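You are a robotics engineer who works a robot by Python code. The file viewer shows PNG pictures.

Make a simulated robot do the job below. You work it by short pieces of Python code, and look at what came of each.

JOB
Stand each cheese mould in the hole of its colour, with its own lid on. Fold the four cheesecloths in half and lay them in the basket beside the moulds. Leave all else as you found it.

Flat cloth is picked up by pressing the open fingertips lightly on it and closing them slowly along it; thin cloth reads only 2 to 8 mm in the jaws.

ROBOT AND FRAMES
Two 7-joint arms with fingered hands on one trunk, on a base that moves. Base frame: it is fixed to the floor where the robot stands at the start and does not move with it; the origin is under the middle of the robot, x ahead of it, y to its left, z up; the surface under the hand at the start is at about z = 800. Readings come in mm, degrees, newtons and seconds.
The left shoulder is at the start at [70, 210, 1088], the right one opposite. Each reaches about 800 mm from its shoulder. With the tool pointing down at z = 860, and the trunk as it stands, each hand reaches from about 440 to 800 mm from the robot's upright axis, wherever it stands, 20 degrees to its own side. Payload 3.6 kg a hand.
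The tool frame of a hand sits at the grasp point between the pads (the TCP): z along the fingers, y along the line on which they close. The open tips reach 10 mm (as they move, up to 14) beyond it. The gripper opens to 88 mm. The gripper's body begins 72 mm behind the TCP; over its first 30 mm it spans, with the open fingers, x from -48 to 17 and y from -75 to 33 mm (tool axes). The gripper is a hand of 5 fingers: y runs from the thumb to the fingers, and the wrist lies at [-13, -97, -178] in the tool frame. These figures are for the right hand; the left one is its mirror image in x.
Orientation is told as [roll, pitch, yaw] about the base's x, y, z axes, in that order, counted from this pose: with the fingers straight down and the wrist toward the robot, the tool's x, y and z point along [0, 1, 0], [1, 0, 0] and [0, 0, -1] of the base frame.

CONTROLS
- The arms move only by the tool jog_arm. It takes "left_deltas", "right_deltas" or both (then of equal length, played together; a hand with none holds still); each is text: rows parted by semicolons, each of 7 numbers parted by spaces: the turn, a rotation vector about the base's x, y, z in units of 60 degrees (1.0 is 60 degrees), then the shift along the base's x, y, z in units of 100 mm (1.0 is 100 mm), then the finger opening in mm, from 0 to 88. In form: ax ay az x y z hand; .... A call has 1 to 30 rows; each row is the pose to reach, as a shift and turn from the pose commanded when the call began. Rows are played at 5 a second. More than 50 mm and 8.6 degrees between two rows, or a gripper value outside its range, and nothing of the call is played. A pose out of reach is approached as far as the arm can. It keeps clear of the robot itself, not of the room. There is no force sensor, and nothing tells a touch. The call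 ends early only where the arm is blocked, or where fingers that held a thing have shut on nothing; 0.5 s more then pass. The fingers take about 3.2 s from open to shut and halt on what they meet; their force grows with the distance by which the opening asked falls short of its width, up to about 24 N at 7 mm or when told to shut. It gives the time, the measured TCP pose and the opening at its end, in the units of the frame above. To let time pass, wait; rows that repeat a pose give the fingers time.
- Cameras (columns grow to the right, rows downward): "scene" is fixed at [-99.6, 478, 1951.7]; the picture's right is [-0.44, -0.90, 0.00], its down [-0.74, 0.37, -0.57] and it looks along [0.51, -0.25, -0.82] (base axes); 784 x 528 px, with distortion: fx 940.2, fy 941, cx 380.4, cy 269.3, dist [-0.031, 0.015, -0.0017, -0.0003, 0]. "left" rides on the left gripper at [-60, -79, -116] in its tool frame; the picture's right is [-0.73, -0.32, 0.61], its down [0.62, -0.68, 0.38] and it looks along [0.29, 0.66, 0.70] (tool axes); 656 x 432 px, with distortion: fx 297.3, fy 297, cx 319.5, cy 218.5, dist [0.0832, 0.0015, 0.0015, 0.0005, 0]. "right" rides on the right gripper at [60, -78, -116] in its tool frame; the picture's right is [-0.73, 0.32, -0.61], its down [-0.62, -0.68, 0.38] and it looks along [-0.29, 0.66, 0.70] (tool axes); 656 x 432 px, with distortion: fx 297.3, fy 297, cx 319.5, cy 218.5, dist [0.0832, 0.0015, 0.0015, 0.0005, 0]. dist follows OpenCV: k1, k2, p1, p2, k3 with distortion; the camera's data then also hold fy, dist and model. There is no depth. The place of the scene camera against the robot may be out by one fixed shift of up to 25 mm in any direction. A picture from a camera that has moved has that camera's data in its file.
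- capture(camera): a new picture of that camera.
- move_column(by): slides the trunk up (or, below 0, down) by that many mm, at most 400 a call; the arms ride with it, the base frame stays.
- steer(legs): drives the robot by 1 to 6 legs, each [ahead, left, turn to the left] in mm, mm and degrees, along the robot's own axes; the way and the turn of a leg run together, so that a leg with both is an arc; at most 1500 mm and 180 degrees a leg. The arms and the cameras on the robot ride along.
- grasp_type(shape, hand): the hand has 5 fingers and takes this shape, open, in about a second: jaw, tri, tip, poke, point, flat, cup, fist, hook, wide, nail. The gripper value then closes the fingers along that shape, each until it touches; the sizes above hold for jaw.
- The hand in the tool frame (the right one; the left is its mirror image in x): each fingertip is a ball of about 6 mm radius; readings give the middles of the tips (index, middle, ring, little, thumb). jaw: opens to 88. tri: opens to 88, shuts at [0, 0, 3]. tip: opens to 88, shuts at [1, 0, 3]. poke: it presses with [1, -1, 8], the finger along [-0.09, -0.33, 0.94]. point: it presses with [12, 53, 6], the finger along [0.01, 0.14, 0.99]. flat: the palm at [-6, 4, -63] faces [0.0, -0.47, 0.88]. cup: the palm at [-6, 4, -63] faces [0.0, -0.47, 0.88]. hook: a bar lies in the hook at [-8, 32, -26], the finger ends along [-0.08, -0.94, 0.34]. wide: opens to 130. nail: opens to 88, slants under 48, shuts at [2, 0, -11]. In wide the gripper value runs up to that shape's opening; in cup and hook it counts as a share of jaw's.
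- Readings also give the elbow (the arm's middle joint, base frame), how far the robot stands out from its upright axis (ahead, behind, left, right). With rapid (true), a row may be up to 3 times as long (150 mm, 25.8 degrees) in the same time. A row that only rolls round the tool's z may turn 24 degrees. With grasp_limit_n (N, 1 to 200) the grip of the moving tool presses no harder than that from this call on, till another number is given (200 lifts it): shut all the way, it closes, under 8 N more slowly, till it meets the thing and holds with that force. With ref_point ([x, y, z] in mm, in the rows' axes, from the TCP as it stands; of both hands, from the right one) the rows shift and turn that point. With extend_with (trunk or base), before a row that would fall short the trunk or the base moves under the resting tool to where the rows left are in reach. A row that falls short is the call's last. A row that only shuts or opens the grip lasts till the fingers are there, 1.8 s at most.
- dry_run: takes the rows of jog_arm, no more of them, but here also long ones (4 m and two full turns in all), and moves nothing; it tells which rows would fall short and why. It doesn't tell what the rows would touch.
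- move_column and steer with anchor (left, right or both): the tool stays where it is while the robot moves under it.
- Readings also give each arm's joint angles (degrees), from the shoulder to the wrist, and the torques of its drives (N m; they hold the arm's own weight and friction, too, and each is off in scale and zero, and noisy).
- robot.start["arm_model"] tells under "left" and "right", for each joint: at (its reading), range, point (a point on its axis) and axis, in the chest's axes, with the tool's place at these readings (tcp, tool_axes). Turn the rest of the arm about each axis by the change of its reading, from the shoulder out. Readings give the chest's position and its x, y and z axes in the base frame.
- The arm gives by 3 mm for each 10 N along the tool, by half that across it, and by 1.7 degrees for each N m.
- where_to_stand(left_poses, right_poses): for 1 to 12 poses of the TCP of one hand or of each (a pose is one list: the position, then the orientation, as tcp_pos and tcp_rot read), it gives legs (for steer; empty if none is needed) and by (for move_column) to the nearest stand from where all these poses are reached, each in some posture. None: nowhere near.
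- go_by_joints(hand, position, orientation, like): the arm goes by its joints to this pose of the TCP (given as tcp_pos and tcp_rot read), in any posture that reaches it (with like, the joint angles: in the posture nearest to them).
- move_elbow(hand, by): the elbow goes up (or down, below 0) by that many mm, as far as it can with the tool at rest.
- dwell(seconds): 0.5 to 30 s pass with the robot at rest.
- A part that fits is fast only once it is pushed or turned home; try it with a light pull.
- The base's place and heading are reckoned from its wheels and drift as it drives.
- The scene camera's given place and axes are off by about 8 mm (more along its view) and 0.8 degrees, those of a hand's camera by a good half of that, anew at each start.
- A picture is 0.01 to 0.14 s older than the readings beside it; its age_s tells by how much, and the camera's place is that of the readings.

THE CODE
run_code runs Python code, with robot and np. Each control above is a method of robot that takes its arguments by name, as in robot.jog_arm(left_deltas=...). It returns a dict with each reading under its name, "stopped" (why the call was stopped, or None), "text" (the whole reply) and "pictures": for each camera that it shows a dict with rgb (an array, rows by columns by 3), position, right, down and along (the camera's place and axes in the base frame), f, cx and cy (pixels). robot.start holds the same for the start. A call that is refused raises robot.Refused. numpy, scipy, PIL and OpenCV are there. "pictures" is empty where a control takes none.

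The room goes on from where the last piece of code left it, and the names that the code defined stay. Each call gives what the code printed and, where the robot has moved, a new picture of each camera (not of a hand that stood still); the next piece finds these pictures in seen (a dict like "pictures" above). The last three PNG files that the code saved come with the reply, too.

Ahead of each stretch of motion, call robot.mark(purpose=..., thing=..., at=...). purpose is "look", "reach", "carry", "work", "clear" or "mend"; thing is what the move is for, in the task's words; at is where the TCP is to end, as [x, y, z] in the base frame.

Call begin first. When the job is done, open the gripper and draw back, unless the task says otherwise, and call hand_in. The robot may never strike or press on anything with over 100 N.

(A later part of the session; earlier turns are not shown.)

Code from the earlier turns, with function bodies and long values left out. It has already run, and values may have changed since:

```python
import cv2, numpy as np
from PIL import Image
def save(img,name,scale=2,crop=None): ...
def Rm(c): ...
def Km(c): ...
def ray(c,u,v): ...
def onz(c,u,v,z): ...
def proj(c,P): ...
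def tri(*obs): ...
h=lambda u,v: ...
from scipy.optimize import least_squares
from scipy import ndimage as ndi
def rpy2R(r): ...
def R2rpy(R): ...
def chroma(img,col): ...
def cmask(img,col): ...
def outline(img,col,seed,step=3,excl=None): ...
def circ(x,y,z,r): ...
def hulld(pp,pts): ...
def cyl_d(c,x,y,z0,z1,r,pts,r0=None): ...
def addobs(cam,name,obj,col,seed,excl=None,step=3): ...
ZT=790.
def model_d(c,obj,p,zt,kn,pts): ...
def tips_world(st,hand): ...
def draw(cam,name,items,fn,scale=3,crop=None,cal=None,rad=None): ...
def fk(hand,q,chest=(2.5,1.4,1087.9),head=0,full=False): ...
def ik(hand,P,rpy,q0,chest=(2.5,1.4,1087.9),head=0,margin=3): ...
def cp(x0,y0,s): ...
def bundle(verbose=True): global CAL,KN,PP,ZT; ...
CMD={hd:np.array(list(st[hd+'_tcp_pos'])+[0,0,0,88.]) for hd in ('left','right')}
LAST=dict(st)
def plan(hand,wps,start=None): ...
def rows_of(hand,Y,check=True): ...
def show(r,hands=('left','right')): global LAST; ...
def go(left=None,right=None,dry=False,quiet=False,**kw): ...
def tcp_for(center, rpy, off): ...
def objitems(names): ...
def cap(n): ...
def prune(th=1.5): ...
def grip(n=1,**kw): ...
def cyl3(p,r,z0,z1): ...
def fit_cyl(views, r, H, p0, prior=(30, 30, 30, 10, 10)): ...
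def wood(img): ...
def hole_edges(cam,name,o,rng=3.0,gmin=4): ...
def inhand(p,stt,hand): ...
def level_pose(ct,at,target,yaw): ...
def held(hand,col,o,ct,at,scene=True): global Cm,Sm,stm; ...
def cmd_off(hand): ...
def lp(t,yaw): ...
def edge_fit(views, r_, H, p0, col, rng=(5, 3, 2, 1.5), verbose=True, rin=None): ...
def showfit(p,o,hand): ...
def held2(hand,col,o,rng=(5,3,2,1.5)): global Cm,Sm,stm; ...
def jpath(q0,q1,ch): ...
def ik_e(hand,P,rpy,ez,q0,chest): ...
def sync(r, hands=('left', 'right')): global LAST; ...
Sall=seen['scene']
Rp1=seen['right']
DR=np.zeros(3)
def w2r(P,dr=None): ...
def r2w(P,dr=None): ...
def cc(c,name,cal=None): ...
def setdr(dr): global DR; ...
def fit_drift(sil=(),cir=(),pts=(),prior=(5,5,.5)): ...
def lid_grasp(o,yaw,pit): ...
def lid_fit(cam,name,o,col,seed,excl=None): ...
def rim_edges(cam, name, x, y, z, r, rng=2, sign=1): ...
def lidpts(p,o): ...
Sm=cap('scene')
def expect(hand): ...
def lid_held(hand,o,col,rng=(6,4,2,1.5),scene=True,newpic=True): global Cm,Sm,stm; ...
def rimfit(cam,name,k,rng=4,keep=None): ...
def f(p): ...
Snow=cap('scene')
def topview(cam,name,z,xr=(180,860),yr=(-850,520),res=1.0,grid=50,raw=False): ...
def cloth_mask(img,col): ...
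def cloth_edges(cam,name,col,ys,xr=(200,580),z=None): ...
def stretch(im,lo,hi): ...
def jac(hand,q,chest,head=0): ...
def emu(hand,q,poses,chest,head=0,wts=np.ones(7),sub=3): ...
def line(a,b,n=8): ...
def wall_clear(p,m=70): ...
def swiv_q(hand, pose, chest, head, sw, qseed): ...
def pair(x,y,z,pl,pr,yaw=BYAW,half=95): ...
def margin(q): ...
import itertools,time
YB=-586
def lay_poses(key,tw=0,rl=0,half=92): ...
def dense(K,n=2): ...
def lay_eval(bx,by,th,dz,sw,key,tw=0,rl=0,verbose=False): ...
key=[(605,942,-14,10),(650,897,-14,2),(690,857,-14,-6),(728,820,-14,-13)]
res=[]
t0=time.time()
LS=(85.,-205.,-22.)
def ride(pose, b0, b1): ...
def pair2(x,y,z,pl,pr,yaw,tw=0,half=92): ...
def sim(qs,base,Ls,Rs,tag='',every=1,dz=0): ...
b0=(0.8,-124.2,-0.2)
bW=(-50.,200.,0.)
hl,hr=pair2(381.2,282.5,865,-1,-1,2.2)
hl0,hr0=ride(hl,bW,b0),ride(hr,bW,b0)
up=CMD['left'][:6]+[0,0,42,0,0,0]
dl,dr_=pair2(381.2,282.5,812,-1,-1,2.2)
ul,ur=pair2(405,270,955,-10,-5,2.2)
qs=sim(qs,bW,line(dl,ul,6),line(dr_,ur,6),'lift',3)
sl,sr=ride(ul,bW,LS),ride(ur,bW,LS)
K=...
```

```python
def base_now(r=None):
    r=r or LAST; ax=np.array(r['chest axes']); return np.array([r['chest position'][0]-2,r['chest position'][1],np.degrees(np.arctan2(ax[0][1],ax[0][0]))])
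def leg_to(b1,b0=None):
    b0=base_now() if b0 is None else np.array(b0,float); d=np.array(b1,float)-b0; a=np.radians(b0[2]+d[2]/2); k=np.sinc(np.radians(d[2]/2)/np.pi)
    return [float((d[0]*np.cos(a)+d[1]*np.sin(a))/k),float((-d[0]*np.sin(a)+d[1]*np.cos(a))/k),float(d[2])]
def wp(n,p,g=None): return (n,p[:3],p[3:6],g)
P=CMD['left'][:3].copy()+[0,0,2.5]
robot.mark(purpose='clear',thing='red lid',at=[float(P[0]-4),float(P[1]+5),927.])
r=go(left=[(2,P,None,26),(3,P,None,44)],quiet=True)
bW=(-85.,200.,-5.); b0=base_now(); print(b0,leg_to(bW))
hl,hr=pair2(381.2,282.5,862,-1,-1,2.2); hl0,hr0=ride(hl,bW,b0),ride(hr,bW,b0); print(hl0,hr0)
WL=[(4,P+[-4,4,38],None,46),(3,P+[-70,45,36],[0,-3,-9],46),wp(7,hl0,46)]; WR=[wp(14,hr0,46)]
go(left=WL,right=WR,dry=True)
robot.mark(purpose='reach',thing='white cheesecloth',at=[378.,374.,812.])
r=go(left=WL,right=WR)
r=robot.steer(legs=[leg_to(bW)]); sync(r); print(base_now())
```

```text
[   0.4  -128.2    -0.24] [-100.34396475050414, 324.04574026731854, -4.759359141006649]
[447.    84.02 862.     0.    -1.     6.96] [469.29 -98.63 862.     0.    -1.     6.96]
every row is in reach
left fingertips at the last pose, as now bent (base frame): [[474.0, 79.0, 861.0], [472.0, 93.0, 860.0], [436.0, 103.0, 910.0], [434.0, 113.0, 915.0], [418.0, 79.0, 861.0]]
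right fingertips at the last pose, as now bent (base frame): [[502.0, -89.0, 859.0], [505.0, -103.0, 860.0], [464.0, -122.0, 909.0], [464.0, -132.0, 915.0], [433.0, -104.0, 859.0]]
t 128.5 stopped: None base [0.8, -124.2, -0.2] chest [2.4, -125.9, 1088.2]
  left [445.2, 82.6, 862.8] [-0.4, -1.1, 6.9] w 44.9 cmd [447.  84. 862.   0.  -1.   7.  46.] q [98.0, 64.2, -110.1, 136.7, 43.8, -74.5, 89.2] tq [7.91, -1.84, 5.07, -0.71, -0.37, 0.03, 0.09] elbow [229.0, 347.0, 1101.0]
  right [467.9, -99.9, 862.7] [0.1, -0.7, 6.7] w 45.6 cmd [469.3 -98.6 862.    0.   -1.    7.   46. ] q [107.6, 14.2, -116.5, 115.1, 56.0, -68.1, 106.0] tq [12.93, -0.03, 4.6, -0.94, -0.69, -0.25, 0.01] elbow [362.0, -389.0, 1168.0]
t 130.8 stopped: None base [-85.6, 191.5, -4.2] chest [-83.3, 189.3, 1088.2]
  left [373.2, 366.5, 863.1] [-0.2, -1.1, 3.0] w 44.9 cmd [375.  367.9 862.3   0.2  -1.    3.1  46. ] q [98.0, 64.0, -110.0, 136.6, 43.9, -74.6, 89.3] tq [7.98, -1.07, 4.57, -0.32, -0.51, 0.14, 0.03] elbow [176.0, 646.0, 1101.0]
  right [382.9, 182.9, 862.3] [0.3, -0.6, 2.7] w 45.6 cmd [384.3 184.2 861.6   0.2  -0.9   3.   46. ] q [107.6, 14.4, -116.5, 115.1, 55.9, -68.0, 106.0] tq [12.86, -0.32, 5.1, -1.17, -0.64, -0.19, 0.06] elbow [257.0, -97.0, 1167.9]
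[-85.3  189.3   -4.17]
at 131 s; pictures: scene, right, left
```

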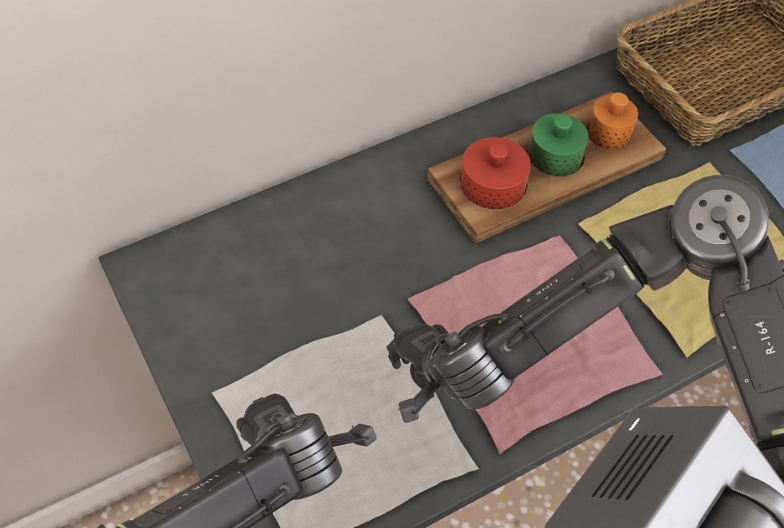

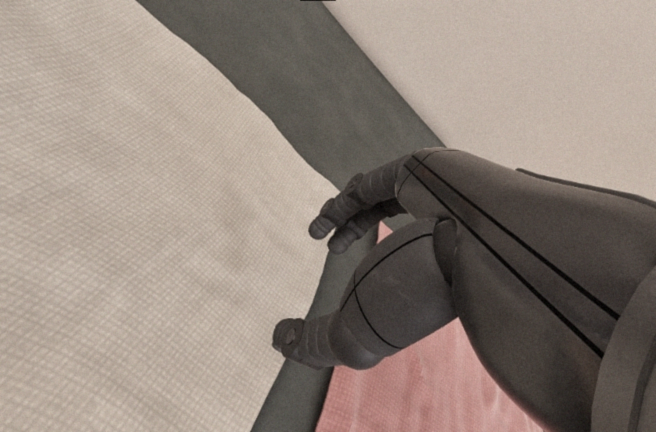

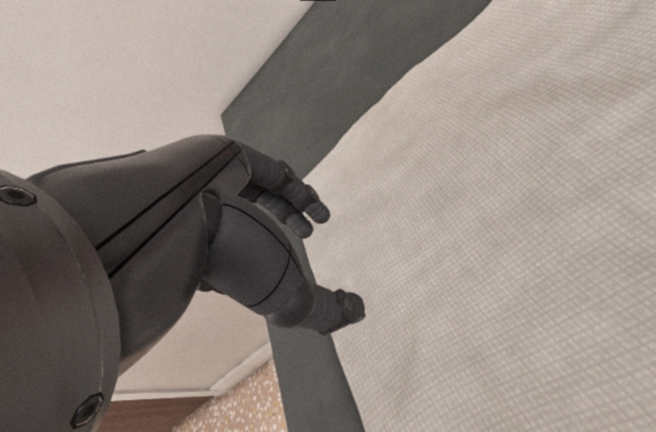

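```python
from scipy.spatial import cKDTree
def cloth_outline(cam,name,col,z=None,step=2,maxd=700):
    # points where the cloth meets the dark table, put on the table plane (robot frame)
    img=cam['rgb']; m=cloth_mask(img,col); m=ndi.binary_opening(m,iterations=2); lab,n=ndi.label(m); c=cc(cam,name); z=ZT+1.5 if z is None else z
    hsv=cv2.cvtColor(cv2.GaussianBlur(img,(3,3),0),cv2.COLOR_RGB2HSV); tab=(hsv[...,1]<50)&(hsv[...,2]>58)&(hsv[...,2]<120)&(img[...,1].astype(int)>=img[...,2].astype(int)-2)
    V=ndi.gaussian_filter(img.max(2).astype(float),.6); out=[]; s=np.arange(-4,4.01,.25); Hh,W_=m.shape
    cs,_=cv2.findContours(m.astype(np.uint8),cv2.RETR_EXTERNAL,cv2.CHAIN_APPROX_NONE)
    for cn in cs:
        if len(cn)<80: continue
        cn=cn[:,0].astype(float); sm=ndi.gaussian_filter1d(cn,3,axis=0,mode='wrap'); t=np.roll(sm,-1,0)-np.roll(sm,1,0); t/=np.linalg.norm(t,axis=1)[:,None]+1e-9; nr=np.stack([-t[:,1],t[:,0]],1)
        for p,n_ in list(zip(sm,nr))[::step]:
            if not(9<p[0]<W_-10 and 9<p[1]<Hh-10): continue
            a_=np.round(p+4*n_).astype(int)
            if m[a_[1],a_[0]]: n_=-n_
            a_=np.round(p+7*n_).astype(int)
            if not tab[a_[1],a_[0]]: continue
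            q=p[None]+s[:,None]*n_[None]; g=-np.gradient(ndi.map_coordinates(V,[q[:,1],q[:,0]],order=3,prefilter=False)); i=np.argmax(g)
            if i<4 or i>len(s)-5: continue
            w=np.clip(g[i-4:i+5]-0.5*g[i],0,None); e=p+n_*np.sum(w*s[i-4:i+5])/w.sum(); P=onz(c,e[0],e[1],z)
            if 235<P[0]<570 and -770<P[1]<440 and (name=='scene' or np.linalg.norm(P-c['position'])<maxd): out.append(P)
    return np.array(out).reshape(-1,3)
REF={'white':r2w(cloth_outline(Snow,'scene','white',step=1)),'pink':r2w(cloth_outline(Sall,'scene','pink',step=1)),'yellow':r2w(cloth_outline(Sall,'scene','yellow',step=1)),
     'blue':r2w(np.vstack([cloth_outline(Sall,'scene','blue',step=1),cloth_outline(Rp1,'right','blue',step=1)]))}
print({k:len(v) for k,v in REF.items()})
def reg_cloth(views,cols,prior=(15,15,1.5)):
    obs=np.vstack([cloth_outline(c,n,col,maxd=450) for c,n in views for col in cols]); ref=np.vstack([REF[c] for c in cols]); T=cKDTree(ref[:,:2]); d=DR.copy()
    for th in (20,10,5,3):
        w=r2w(obs,d); dist,idx=T.query(w[:,:2],k=8); k=dist[:,0]<th; nb=ref[idx[k]][:,:,:2]; mu=nb.mean(1)
        N=np.array([np.linalg.svd(a_-m_)[2][1] for a_,m_ in zip(nb,mu)])
        s=least_squares(lambda x:np.r_[np.sum((r2w(obs[k],x)[:,:2]-mu)*N,1),(x-DR)/np.array(prior)],d,loss='soft_l1'); d=s.x
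    print('drift',d,'pts',k.sum(),len(obs),'rms',np.sqrt(np.mean(s.fun**2)).round(2)); return d
Lw,Rw=seen['left'],seen['right']
print(reg_cloth([(Lw,'left')],['white']),reg_cloth([(Rw,'right')],['white','pink']))
d=reg_cloth([(Lw,'left'),(Rw,'right')],['white','pink']); setdr(d)
draw(Lw,'left',[(w2r(REF['white']),(255,0,0)),(w2r([785.3,488.2,ZT]),(255,0,0))],'l.png',1.5)
draw(Rw,'right',[(w2r(REF['white']),(255,0,0)),(w2r(REF['pink']),(0,0,255))],'r.png',1.5)
```

```text
{'white': 548, 'pink': 545, 'yellow': 408, 'blue': 279}
drift [ 2.82  0.75 -0.  ] pts 163 203 rms 0.69
drift [ 3.24 -0.3  -0.03] pts 173 275 rms 0.68
[ 2.82  0.75 -0.  ] [ 3.24 -0.3  -0.03]
drift [ 2.87  0.14 -0.05] pts 335 478 rms 0.76
at 131 s; pictures: l.png, r.png
```

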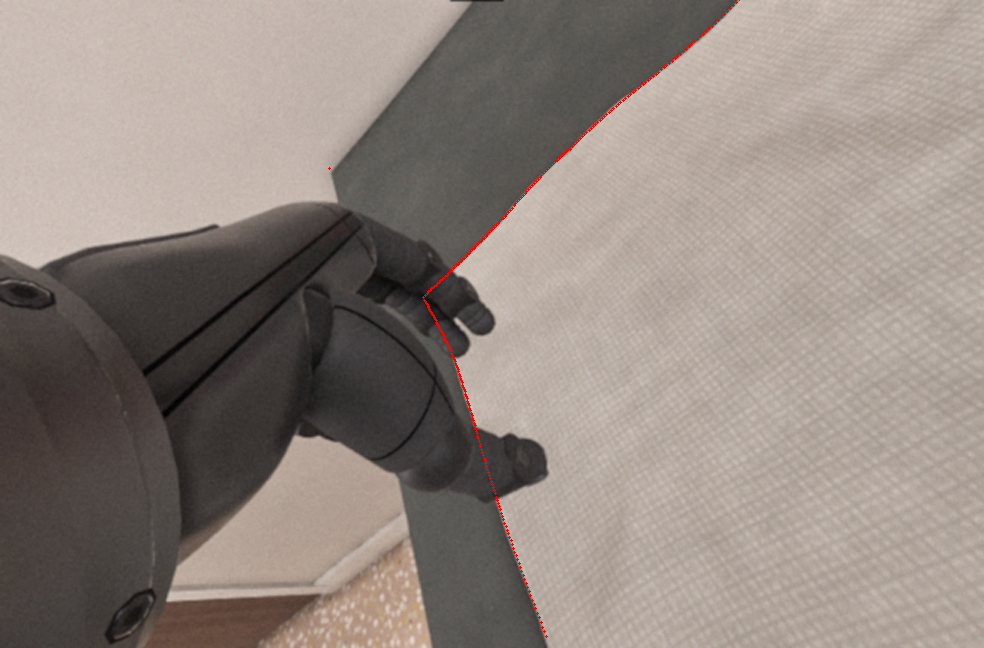

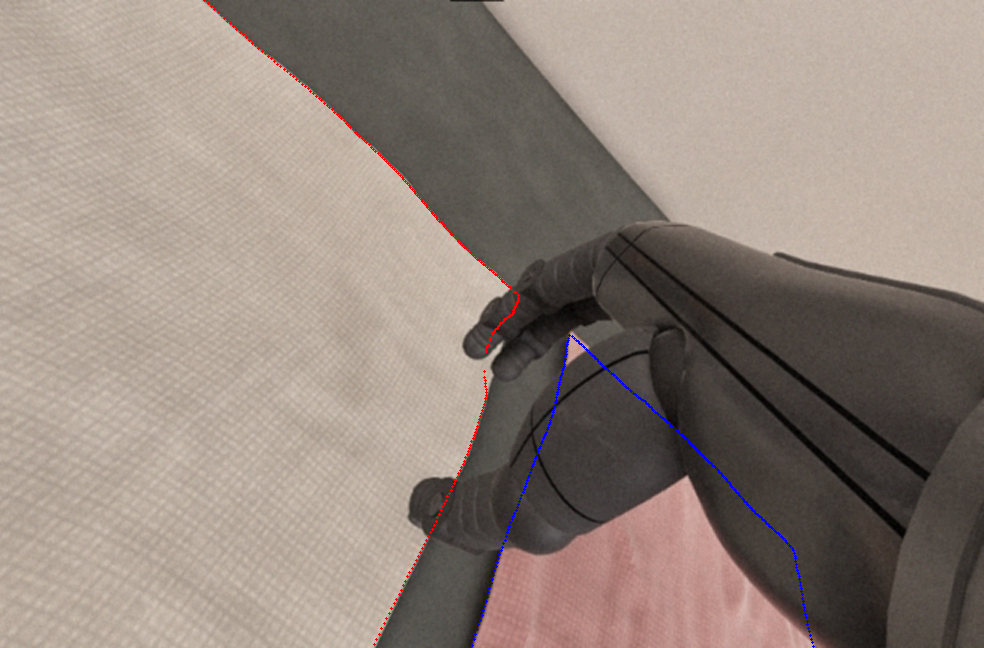

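```python
DR0=np.array([-0.63,1.76,-0.01])
def fixpt(p): return w2r(r2w(p,DR0))
pl=fixpt([378,374.5,0]); pr=fixpt([384.5,190.5,0]); print(pl,pr)
ol,or_=cmd_off('left'),cmd_off('right'); tq0={hd:np.array(LAST[hd+'_joint torques']) for hd in('left','right')}
def pz(p,o,z,pit=-1,yaw=2.1): return np.r_[p[0]+o[0],p[1]+o[1],z+o[2],o[3],pit+o[4],yaw+o[5]]
robot.mark(purpose='reach',thing='white cheesecloth',at=[float(pl[0]),float(pl[1]),812.])
r=go(left=[wp(4,pz(pl,ol,821),46),wp(3,pz(pl,ol,811.5),46)],right=[wp(4,pz(pr,or_,821),46),wp(3,pz(pr,or_,811.5),46)])
for hd in('left','right'): print(hd,'off',cmd_off(hd),'dtq',np.array(r[hd+'_joint torques'])-tq0[hd],'tips',tips_world(r,hd)[[0,1,4]].round(1).tolist())
```

```text
[381.75 372.97   0.  ] [388.12 188.96   0.  ]
t 132.5 stopped: None base [-85.6, 191.8, -4.2] chest [-83.6, 191.4, 1087.2]
  left [381.2, 375.0, 811.7] [-0.4, -1.0, 2.3] w 44.9 cmd [383.5 374.4 810.7   0.4  -0.9   2.2  46. ] q [90.7, 63.3, -112.5, 132.0, 35.1, -69.2, 90.7] tq [8.66, -0.25, 5.05, 0.28, -0.34, 0.01, 0.04] elbow [179.0, 644.0, 1078.0]
  right [387.8, 191.0, 811.8] [-0.2, -1.0, 2.2] w 45.6 cmd [389.5 190.2 810.8  -0.1  -1.3   2.4  46. ] q [101.6, 10.8, -120.3, 110.9, 49.2, -67.0, 109.8] tq [13.5, -0.84, 4.81, -0.88, -0.62, -0.24, -0.02] elbow [267.0, -79.0, 1135.0]
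left off [ 2.35 -0.62 -1.    0.8   0.1  -0.14] dtq [ 0.68  0.82  0.48  0.6   0.17 -0.13  0.01] tips [[410.4, 369.8, 808.6], [409.1, 383.4, 809.0], [352.2, 373.6, 808.9]]
right off [ 1.72 -0.76 -1.    0.1  -0.3   0.16] dtq [ 0.64 -0.52 -0.29  0.29  0.02 -0.05 -0.08] tips [[416.0, 198.9, 808.2], [417.0, 184.0, 810.2], [358.5, 190.2, 809.6]]
at 132 s; pictures: scene, right, left
```

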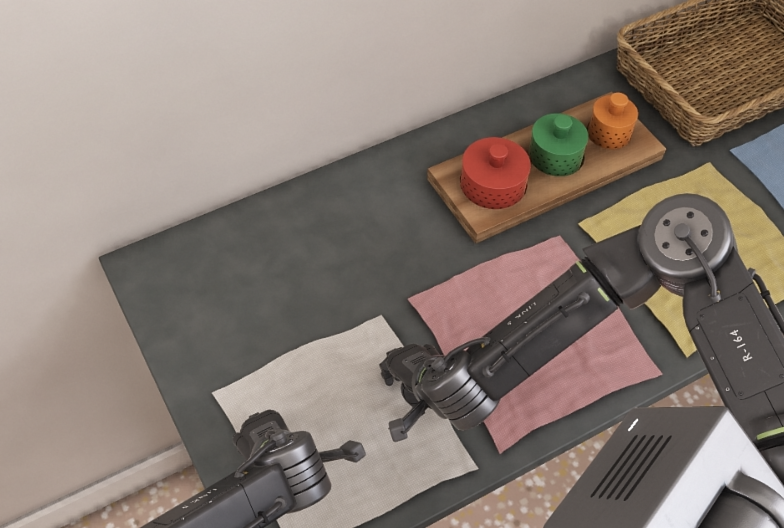

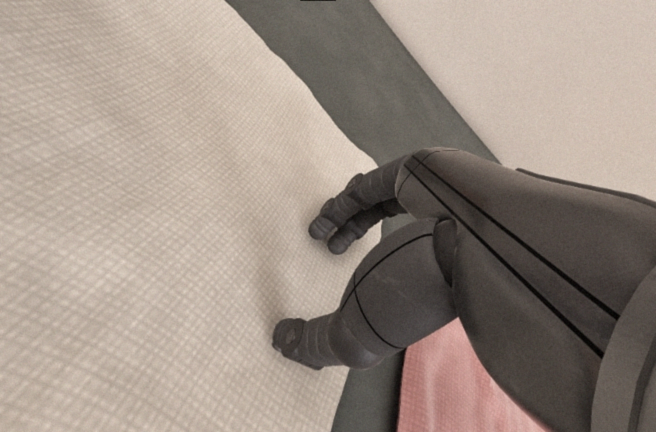

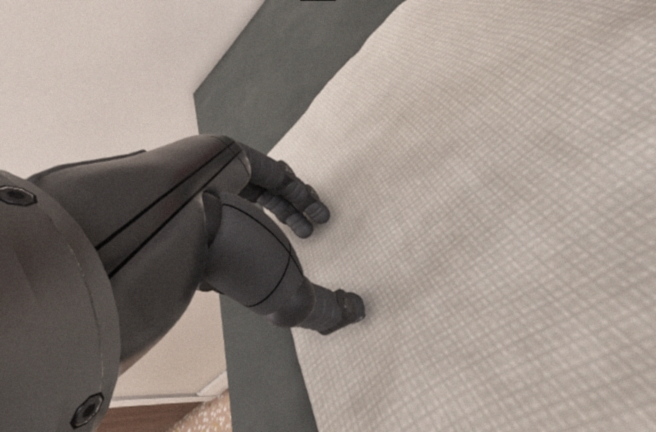

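```python
def down(dz,n=2,**kw):
    r=go(left=[(n,CMD['left'][:3]+[0,0,-dz],None,None)],right=[(n,CMD['right'][:3]+[0,0,-dz],None,None)],quiet=True,**kw); rep(r); return r
def rep(r):
    for hd in('left','right'): print(hd,r[hd+'_tcp_pos'],r[hd+'_tcp_rot'],'w',r[hd+'_width'],'off',cmd_off(hd),'dtq',np.array(r[hd+'_joint torques'])-tq0[hd],'tips',tips_world(r,hd)[[0,1,4]].round(1).tolist())
r=down(3)
```

```text
left [380.8, 375.2, 810.4] [-0.4, -1.0, 2.3] w 45.2 off [ 2.75 -0.82 -2.7   0.8   0.1  -0.14] dtq [-1.5   0.   -0.67  0.06  0.4   0.   -0.03] tips [[410.0, 370.0, 807.3], [408.7, 383.6, 807.7], [350.6, 374.6, 808.1]]
right [387.7, 191.3, 810.2] [-0.1, -1.1, 2.2] w 45.6 off [ 1.82 -1.06 -2.4   0.   -0.2   0.16] dtq [-1.23 -0.13 -0.93  0.18  0.16 -0.02 -0.19] tips [[415.9, 199.2, 806.6], [416.9, 184.3, 808.7], [357.6, 190.5, 808.0]]
at 133 s; pictures: scene
```

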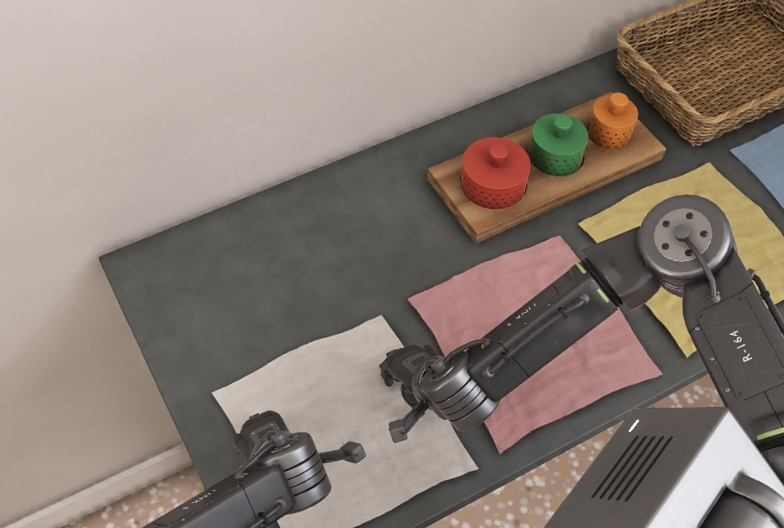

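```python
robot.mark(purpose='work',thing='white cheesecloth',at=[381.,375.,810.])
def close_to(gs,dz=0,**kw):
    a={}
    for hd in('left','right'):
        Y=np.tile(CMD[hd],(len(gs),1)); Y[:,6]=gs; Y[:,2]-=dz*np.minimum(1,np.arange(1,len(gs)+1)/2); a[hd]=Y
    r=go(**a,quiet=True,**kw); rep(r); return r
r=close_to([42,38,34,30,26],dz=0.7,grasp_limit_n=200)
def cview(col,xr=(200,600),yr=(50,500),hands=True):
    global Sm,Lm,Rm_
    Sm=cap('scene'); im=topview(Sm,'scene',ZT+1.5,xr,yr,.5)
    for P in w2r(REF[col]): cv2.circle(im,(int((yr[1]-P[1])/.5),int((xr[1]-P[0])/.5)),1,(255,0,0),-1)
    Image.fromarray(im).save('s.png')
    if hands:
        Lm=cap('left'); Rm_=cap('right')
        draw(Lm,'left',[(w2r(REF[col]),(255,0,0))],'l.png',2); draw(Rm_,'right',[(w2r(REF[col]),(255,0,0))],'r.png',2)
cview('white')
```

```text
left [382.0, 374.7, 809.4] [-0.4, -1.3, 2.3] w 20.7 off [ 1.55 -0.32 -2.4   0.8   0.4  -0.14] dtq [-1.67  0.92 -1.75  0.85  0.78 -0.17 -0.02] tips [[400.0, 368.6, 806.4], [396.1, 382.1, 808.2], [373.1, 374.1, 808.5]]
right [387.3, 191.0, 809.0] [-0.1, -1.0, 2.2] w 23.5 off [ 2.22 -0.76 -1.9   0.   -0.3   0.16] dtq [-0.81 -0.22 -0.51 -0.01 -0.01 -0.08 -0.01] tips [[401.3, 198.8, 807.6], [402.6, 184.1, 807.0], [375.6, 191.2, 807.7]]
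at 136 s; pictures: scene, right, left, s.png, l.png, r.png
```

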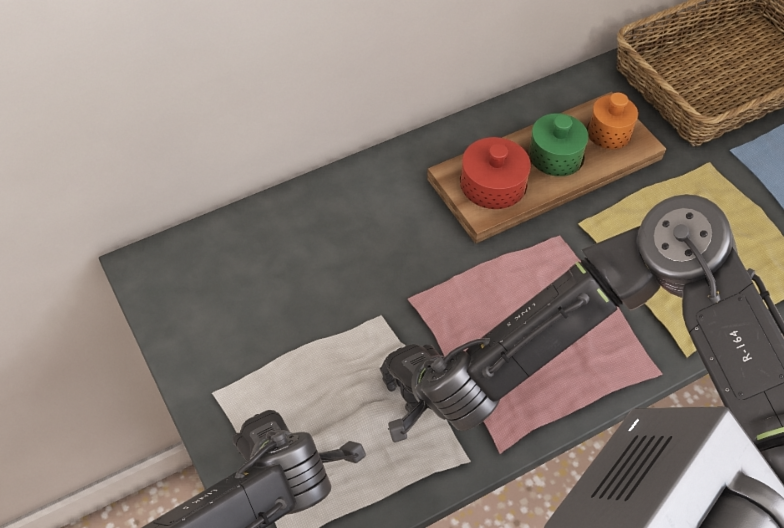

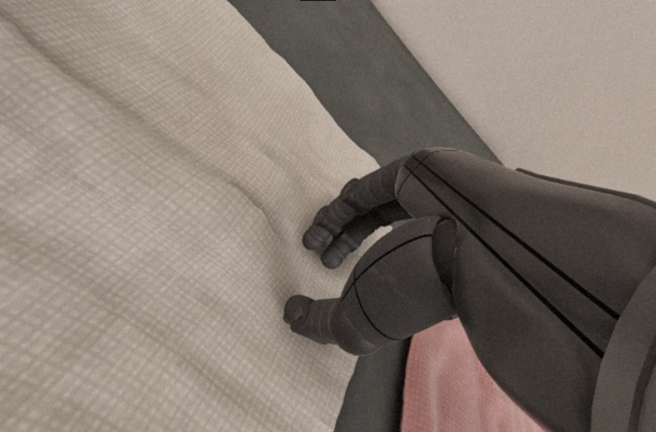

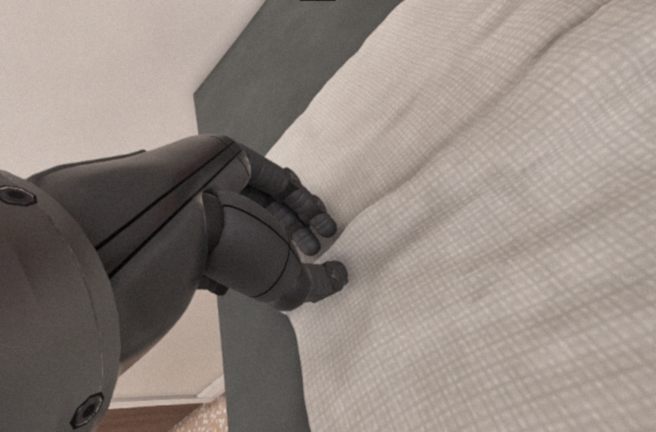

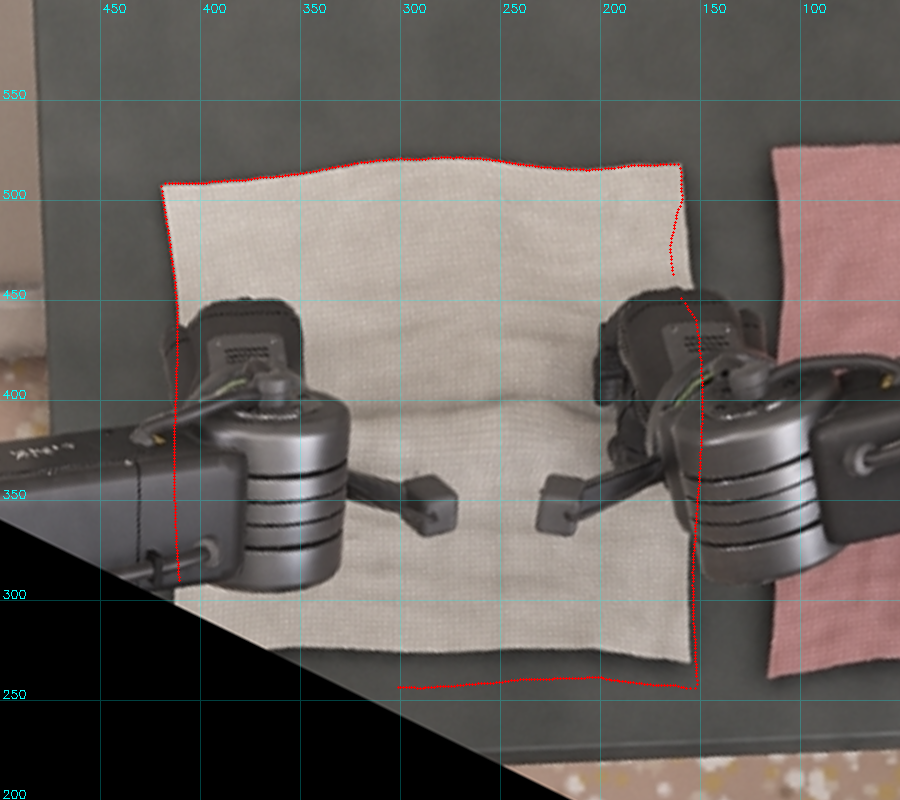

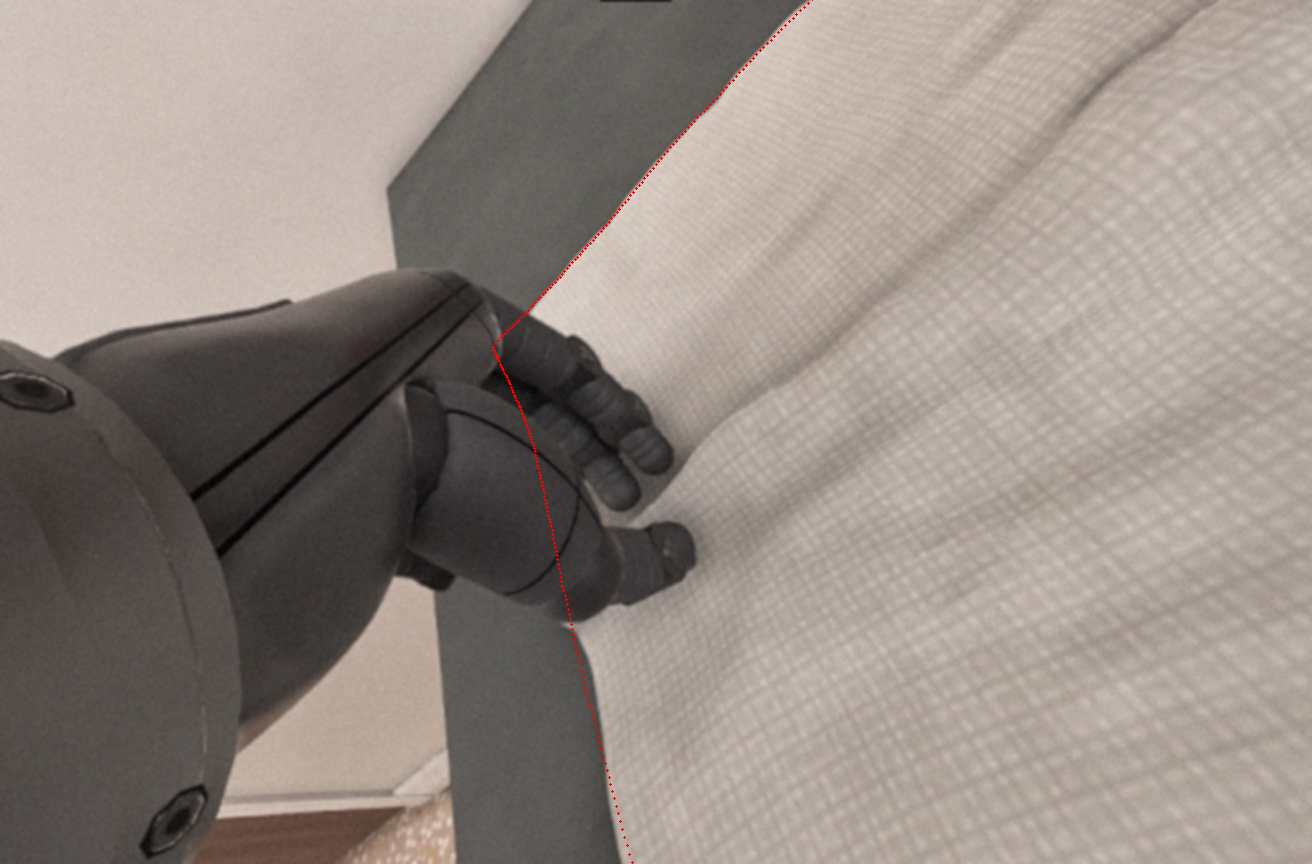

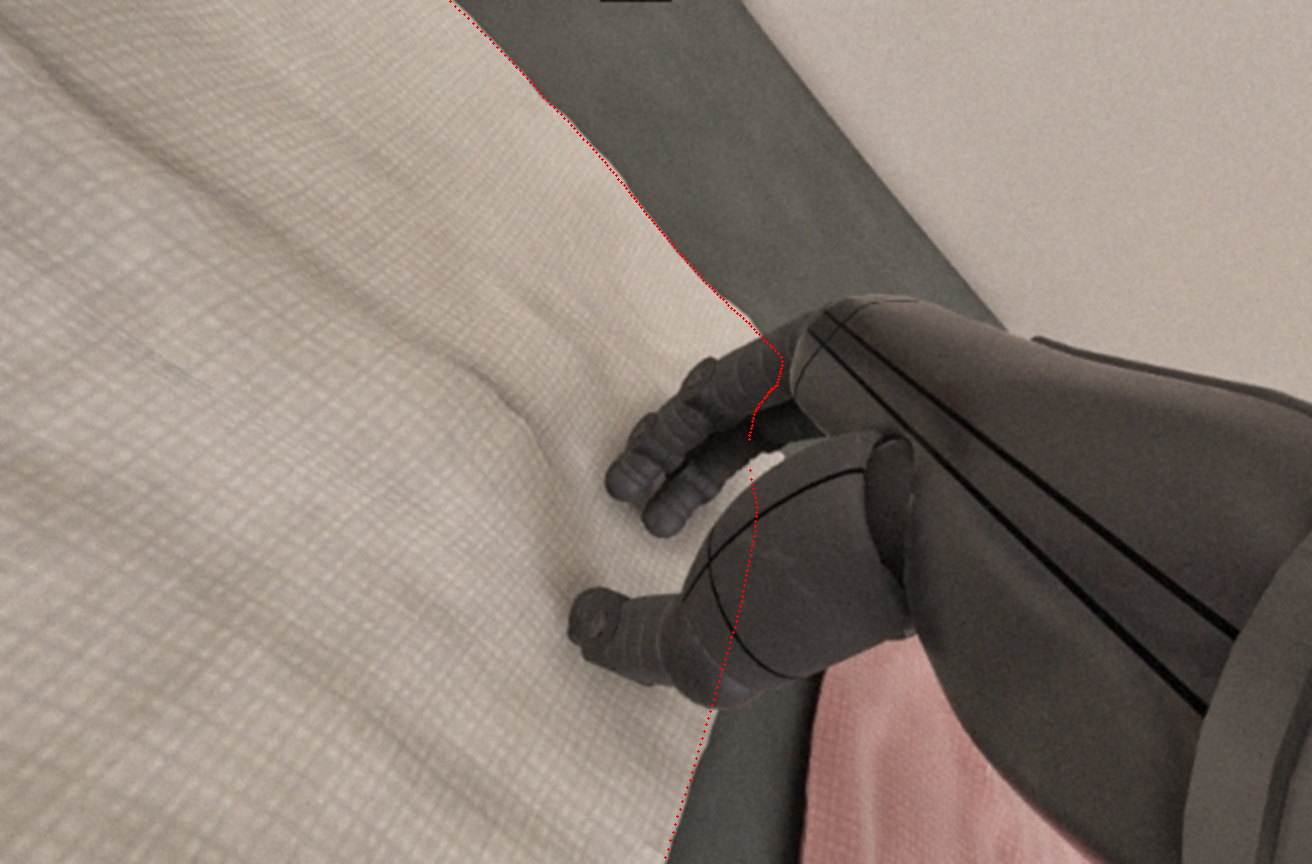

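```python
robot.mark(purpose='mend',thing='white cheesecloth',at=[388.,375.,809.])
a={}
for hd in('left','right'):
    P=CMD[hd][:3].copy(); Rr=CMD[hd][3:6].copy()
    a[hd]=[(3,P+[6.5,0,.5],Rr,37),(3,P+[7,0,-1.2],Rr+[0,5,0],37)]
r=go(**a,quiet=True); rep(r)
for hd in('left','right'): print(r[hd+'_fingertips'])
cview('white')
```

```text
left [389.4, 374.8, 811.6] [-0.3, 3.2, 2.3] w 39.4 off [ 1.15 -0.42 -5.8   0.7   0.9  -0.14] dtq [-4.19 -0.9  -3.56  0.86  1.57  0.06 -0.09] tips [[416.7, 368.9, 807.6], [413.7, 383.2, 806.2], [363.1, 374.0, 811.3]]
right [394.9, 191.5, 809.9] [0.2, 3.5, 2.2] w 24.5 off [ 1.62 -1.26 -4.   -0.3   0.2   0.16] dtq [-1.37  0.94 -2.12 -0.24  0.26 -0.05 -0.15] tips [[410.8, 199.5, 807.2], [413.2, 185.3, 807.1], [381.4, 192.2, 809.5]]
[[-7.0, 27.2, 2.5], [7.4, 24.9, 4.0], [19.7, -5.2, -46.8], [31.1, -7.7, -52.4], [0.3, -26.2, 1.8]]
[[7.4, 16.3, 1.7], [-6.9, 18.2, 1.7], [-20.3, -5.6, -48.3], [-29.9, -7.6, -52.8], [1.2, -13.4, 1.2]]
at 138 s; pictures: scene, right, left, s.png, l.png, r.png
```

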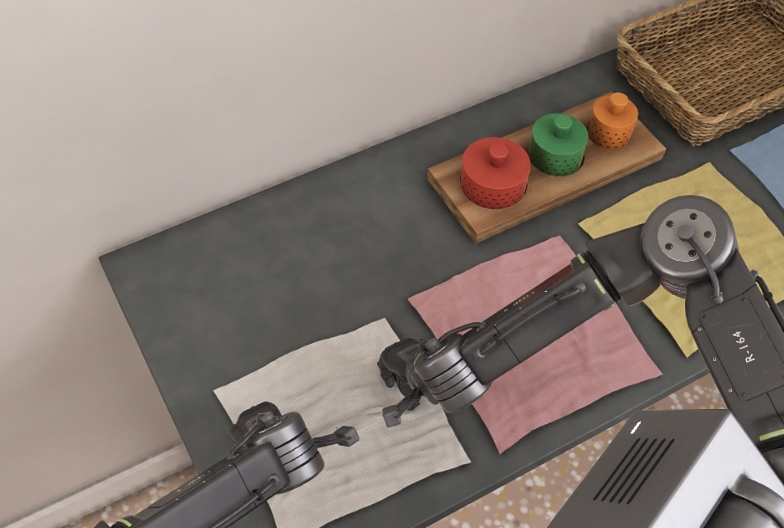

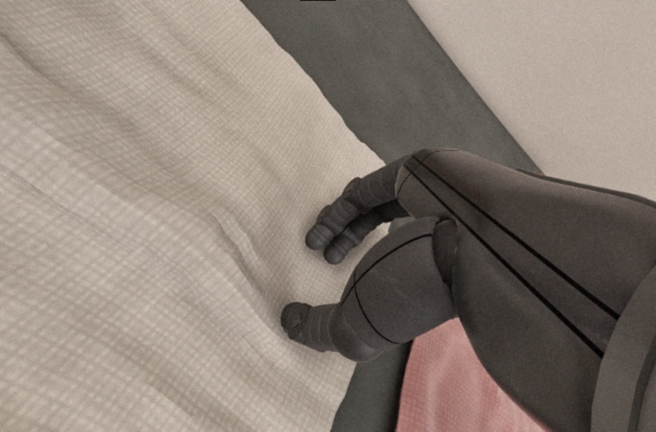

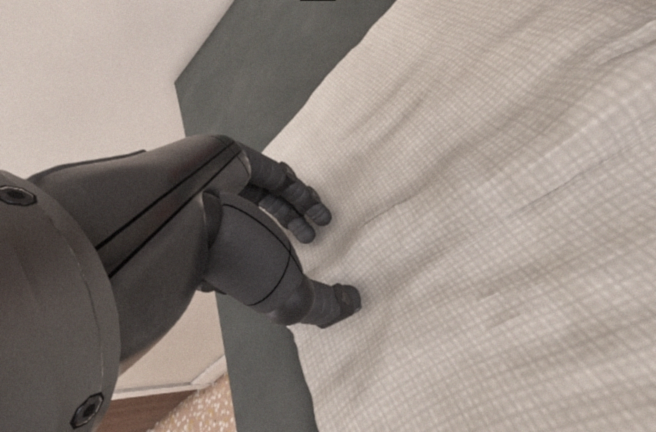

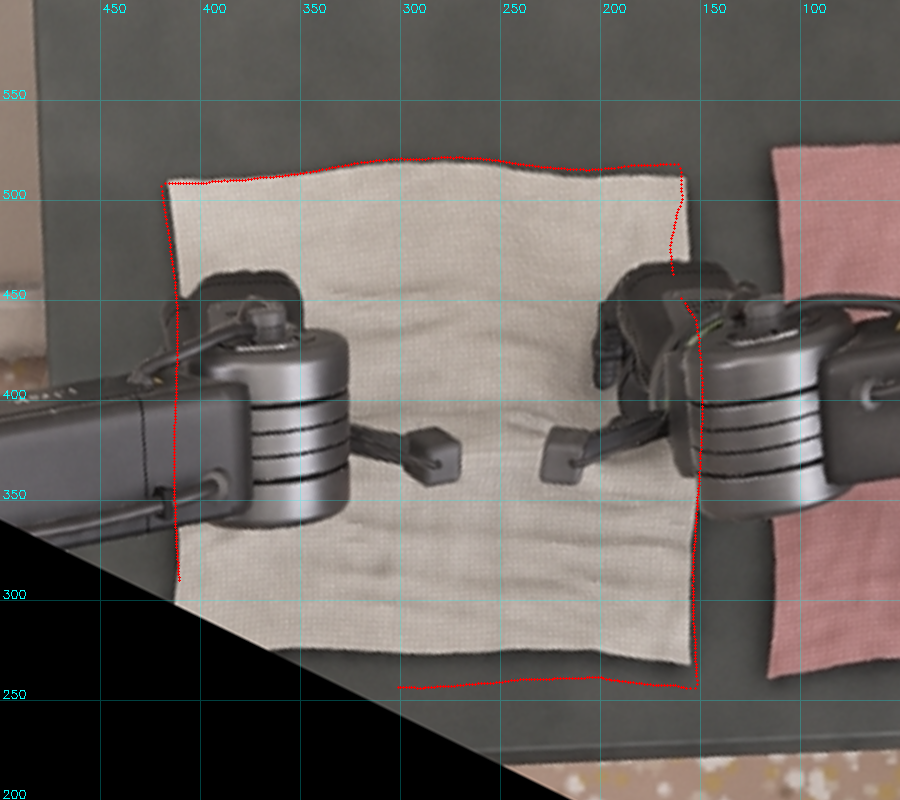

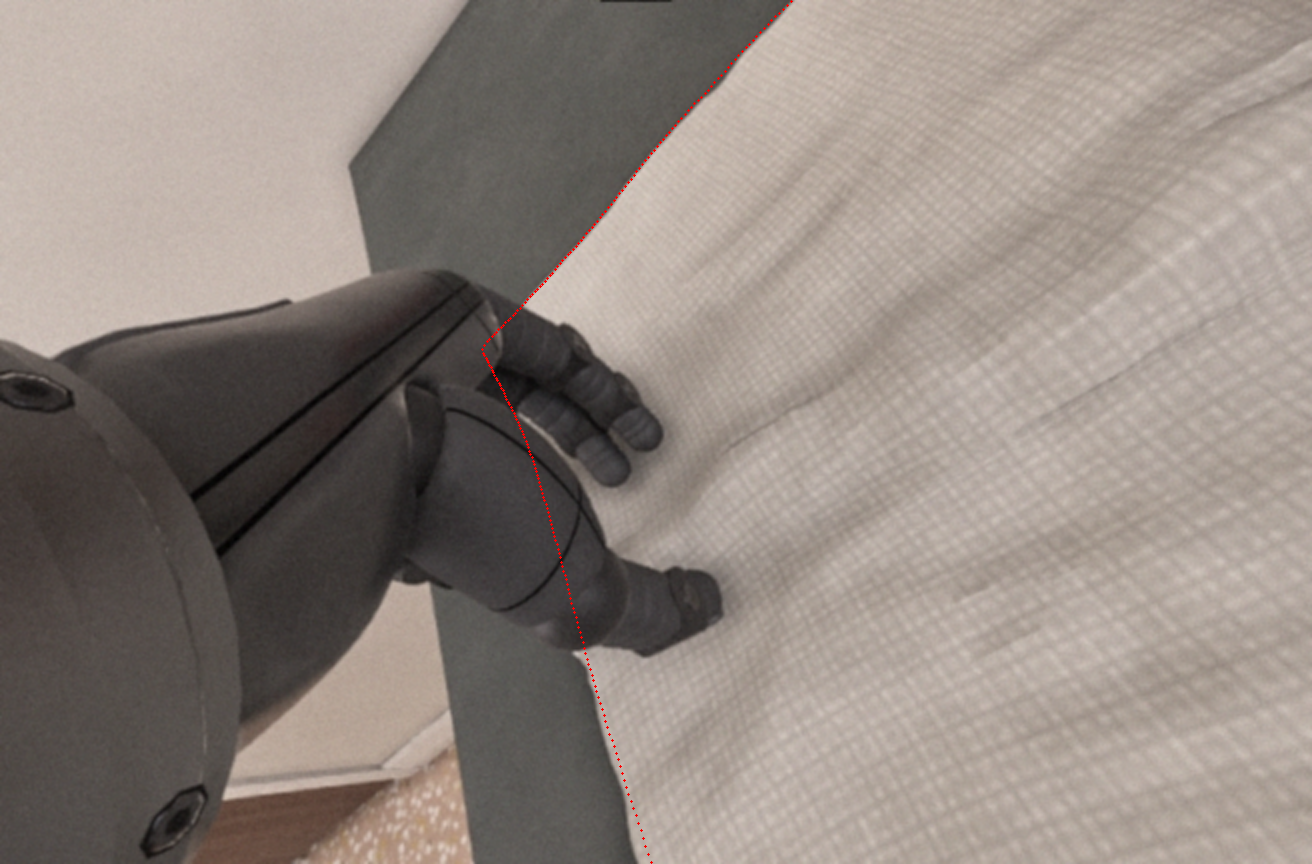

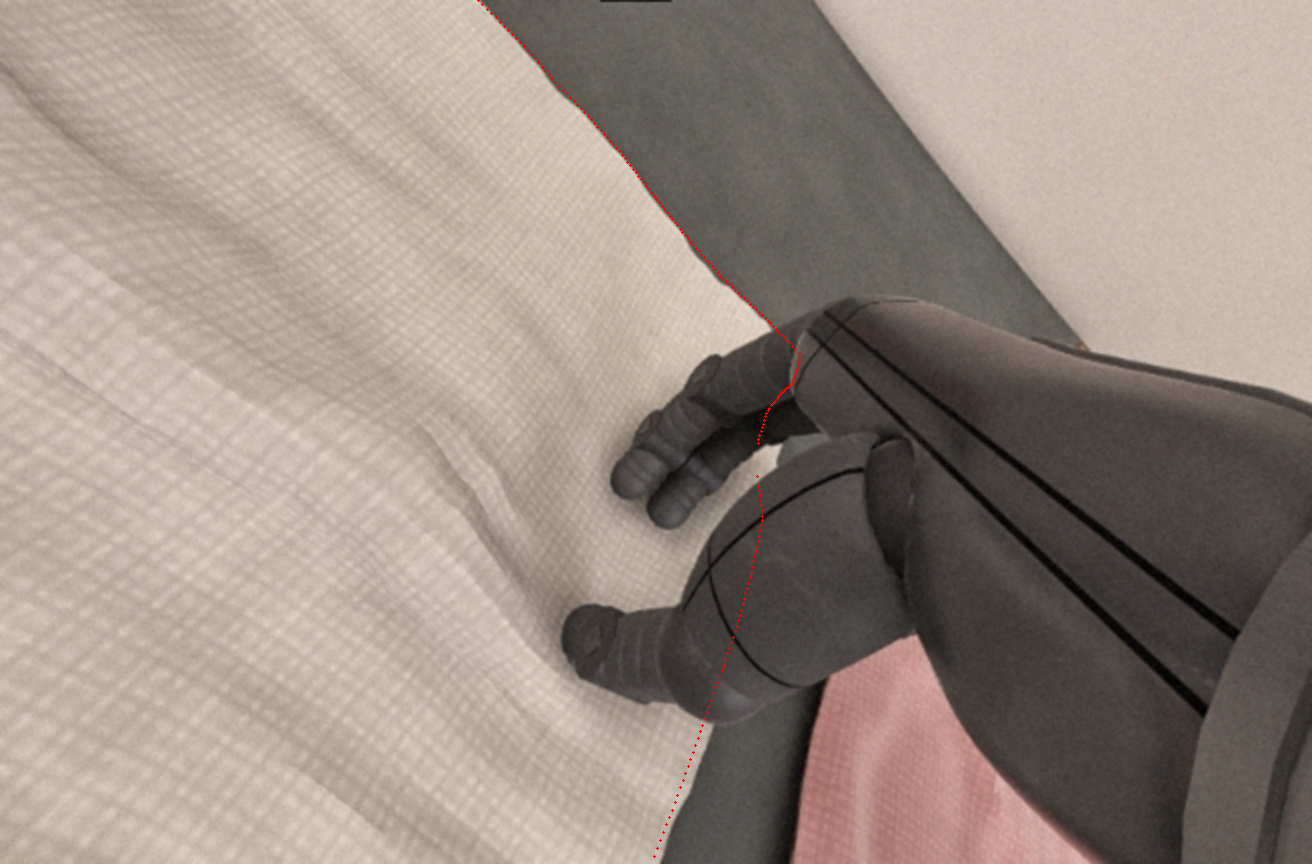

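```python
robot.mark(purpose='work',thing='white cheesecloth',at=[390.,375.,810.])
a={}
for hd,pit in(('left',1.0),('right',1.0)):
    P=CMD[hd][:3].copy(); Rr=CMD[hd][3:6].copy(); Rr[1]=pit; P[2]=806.6
    a[hd]=[(2,P,Rr,37)]
r=go(**a,quiet=True); rep(r)
r=close_to([33,29,25,21,17,13,9,5,0,0])
for hd in('left','right'): print(r[hd+'_fingertips'])
cview('white')
```

```text
left [388.1, 374.3, 810.4] [-0.3, 0.5, 2.2] w 36.0 off [ 2.45  0.08 -3.8   0.7   0.5  -0.04] dtq [-1.87  0.33 -1.75  0.39  0.83  0.07  0.03] tips [[408.7, 367.8, 807.0], [413.5, 382.5, 806.3], [363.4, 372.9, 809.4]]
right [393.9, 191.4, 810.3] [-0.2, 0.9, 2.4] w 42.2 off [ 2.62 -1.16 -3.7   0.1   0.1  -0.04] dtq [-0.79  0.23 -1.64 -0.04  0.06 -0.09 -0.01] tips [[424.3, 201.2, 805.6], [420.0, 185.4, 806.7], [367.2, 190.5, 807.5]]
t 182.2 stopped: stopped in row 9 (left hand): the held thing left the tool; the commanded pose is now the measured one base [-85.6, 191.8, -4.2] chest [-83.8, 191.2, 1086.9]
  left [388.1, 374.8, 807.8] [-0.3, 1.0, 2.2] w 0.0 cmd [390.5 374.4 806.6   0.4   1.    2.2   0. ] q [92.5, 61.9, -114.0, 129.3, 38.5, -67.3, 89.3] tq [8.32, -0.35, 4.62, 0.05, -0.4, 0.08, 0.07] elbow [185.0, 640.0, 1083.0]
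  right [395.8, 191.2, 810.8] [-0.2, 0.8, 2.4] w 37.4 cmd [396.5 190.2 806.6  -0.1   1.    2.4   0. ] q [101.2, 11.0, -119.5, 108.1, 51.9, -65.3, 106.1] tq [12.9, -0.61, 4.71, -1.39, -0.67, -0.33, 0.03] elbow [267.0, -80.0, 1132.0]
clock: 182.2
left_tcp_pos: [388.1, 374.8, 807.8]
left_tcp_rot: [-0.3, 1.0, 2.2]
left_width: 0.0
left_shape: tri
left_fingertips: [[-5.6, -0.9, 0.7], [8.4, -7.5, -3.3], [21.3, -3.2, -54.1], [31.0, -5.2, -59.0], [-0.3, 10.0, -3.9]]
left_joint angles: [92.5, 61.9, -114.0, 129.3, 38.5, -67.3, 89.3]
left_joint torques: [8.32, -0.35, 4.62, 0.05, -0.4, 0.08, 0.07]
left_elbow: [185.0, 640.0, 1083.0]
right_tcp_pos: [395.8, 191.2, 810.8]
right_tcp_rot: [-0.2, 0.8, 2.4]
right_width: 37.4
right_shape: tri
right_fingertips: [[6.7, 24.2, 3.4], [-7.4, 24.5, 2.9], [-20.5, -6.1, -47.1], [-30.1, -6.4, -52.1], [0.1, -25.3, 3.2]]
right_joint angles: [101.2, 11.0, -119.5, 108.1, 51.9, -65.3, 106.1]
right_joint torques: [12.9, -0.61, 4.71, -1.39, -0.67, -0.33, 0.03]
right_elbow: [267.0, -80.0, 1132.0]
left joints allow a turn about the tool's z of: [50.0, -110.0]
right joints allow a turn about the tool's z of: [80.0, -50.0]
trunk travel left (down, up): [-623.0, 317.0]
robot x, y, heading: [-85.6, 191.8, -4.2]
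stands out: [540.0, 270.0, 540.0, 310.0]
chest position: [-83.8, 191.2, 1086.9]
chest axes: [[0.9974, -0.0727, -0.0028], [0.0727, 0.9974, -0.001], [0.0028, 0.0008, 1.0]]
stopped in row 9 (left hand): the held thing left the tool; the commanded pose is now the measured one
Traceback (most recent call last):
  File "code70", line 8, in <module>
    r=close_to([33,29,25,21,17,13,9,5,0,0])
  File "code68", line 7, in close_to
    r=go(**a,quiet=True,**kw); rep(r); return r
  File "code8", line 42, in go
    if r['stopped']: print(r['text']); raise RuntimeError('stopped')
                                       ^^^^^^^^^^^^^^^^^^^^^^^^^^^^^
RuntimeError: stopped
at 182 s; pictures: scene, right, left
```

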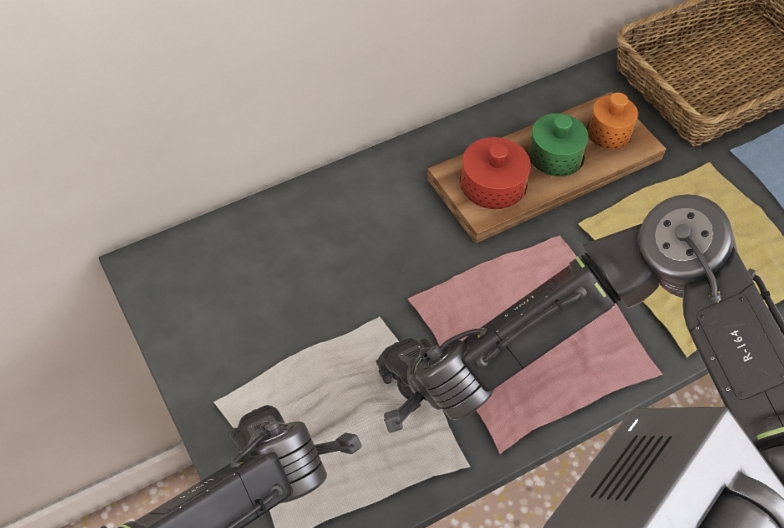

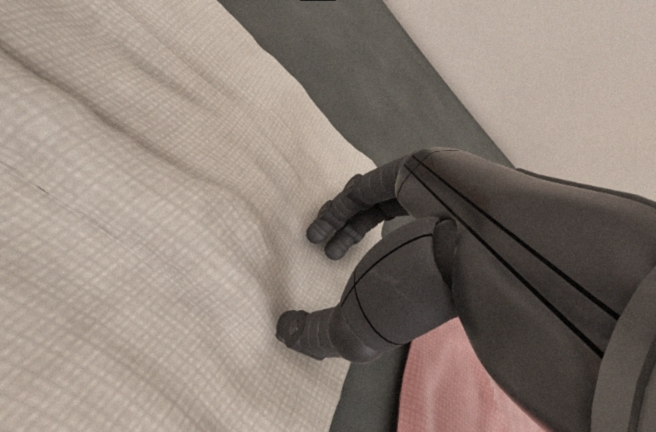

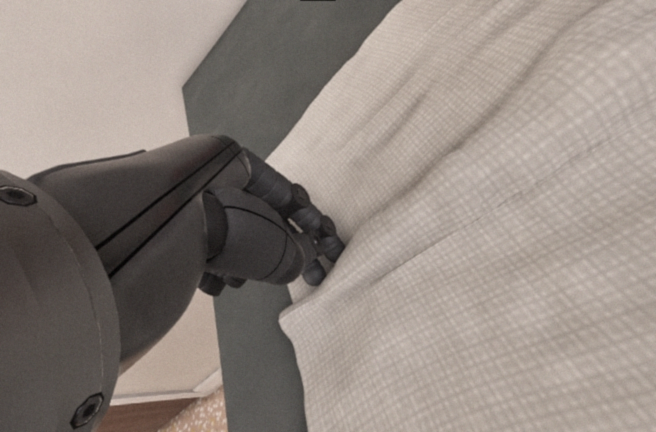

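```python
rl=robot.capture(camera='left'); print({k:rl.get(k) for k in rl if k not in('pictures','text')})
for hd in('left','right'): CMD[hd][:6]=np.r_[LAST[hd+'_tcp_pos'],LAST[hd+'_tcp_rot']]
cview('white',hands=False)
Lm=cap('left'); Rm_=cap('right')
save(Lm['rgb'],'l.png',6,(220,160,430,360)); save(Rm_['rgb'],'r.png',5,(200,160,430,400))
```

```text
{'stopped': None, 'taken': ''}
at 182 s; pictures: s.png, l.png, r.png
```

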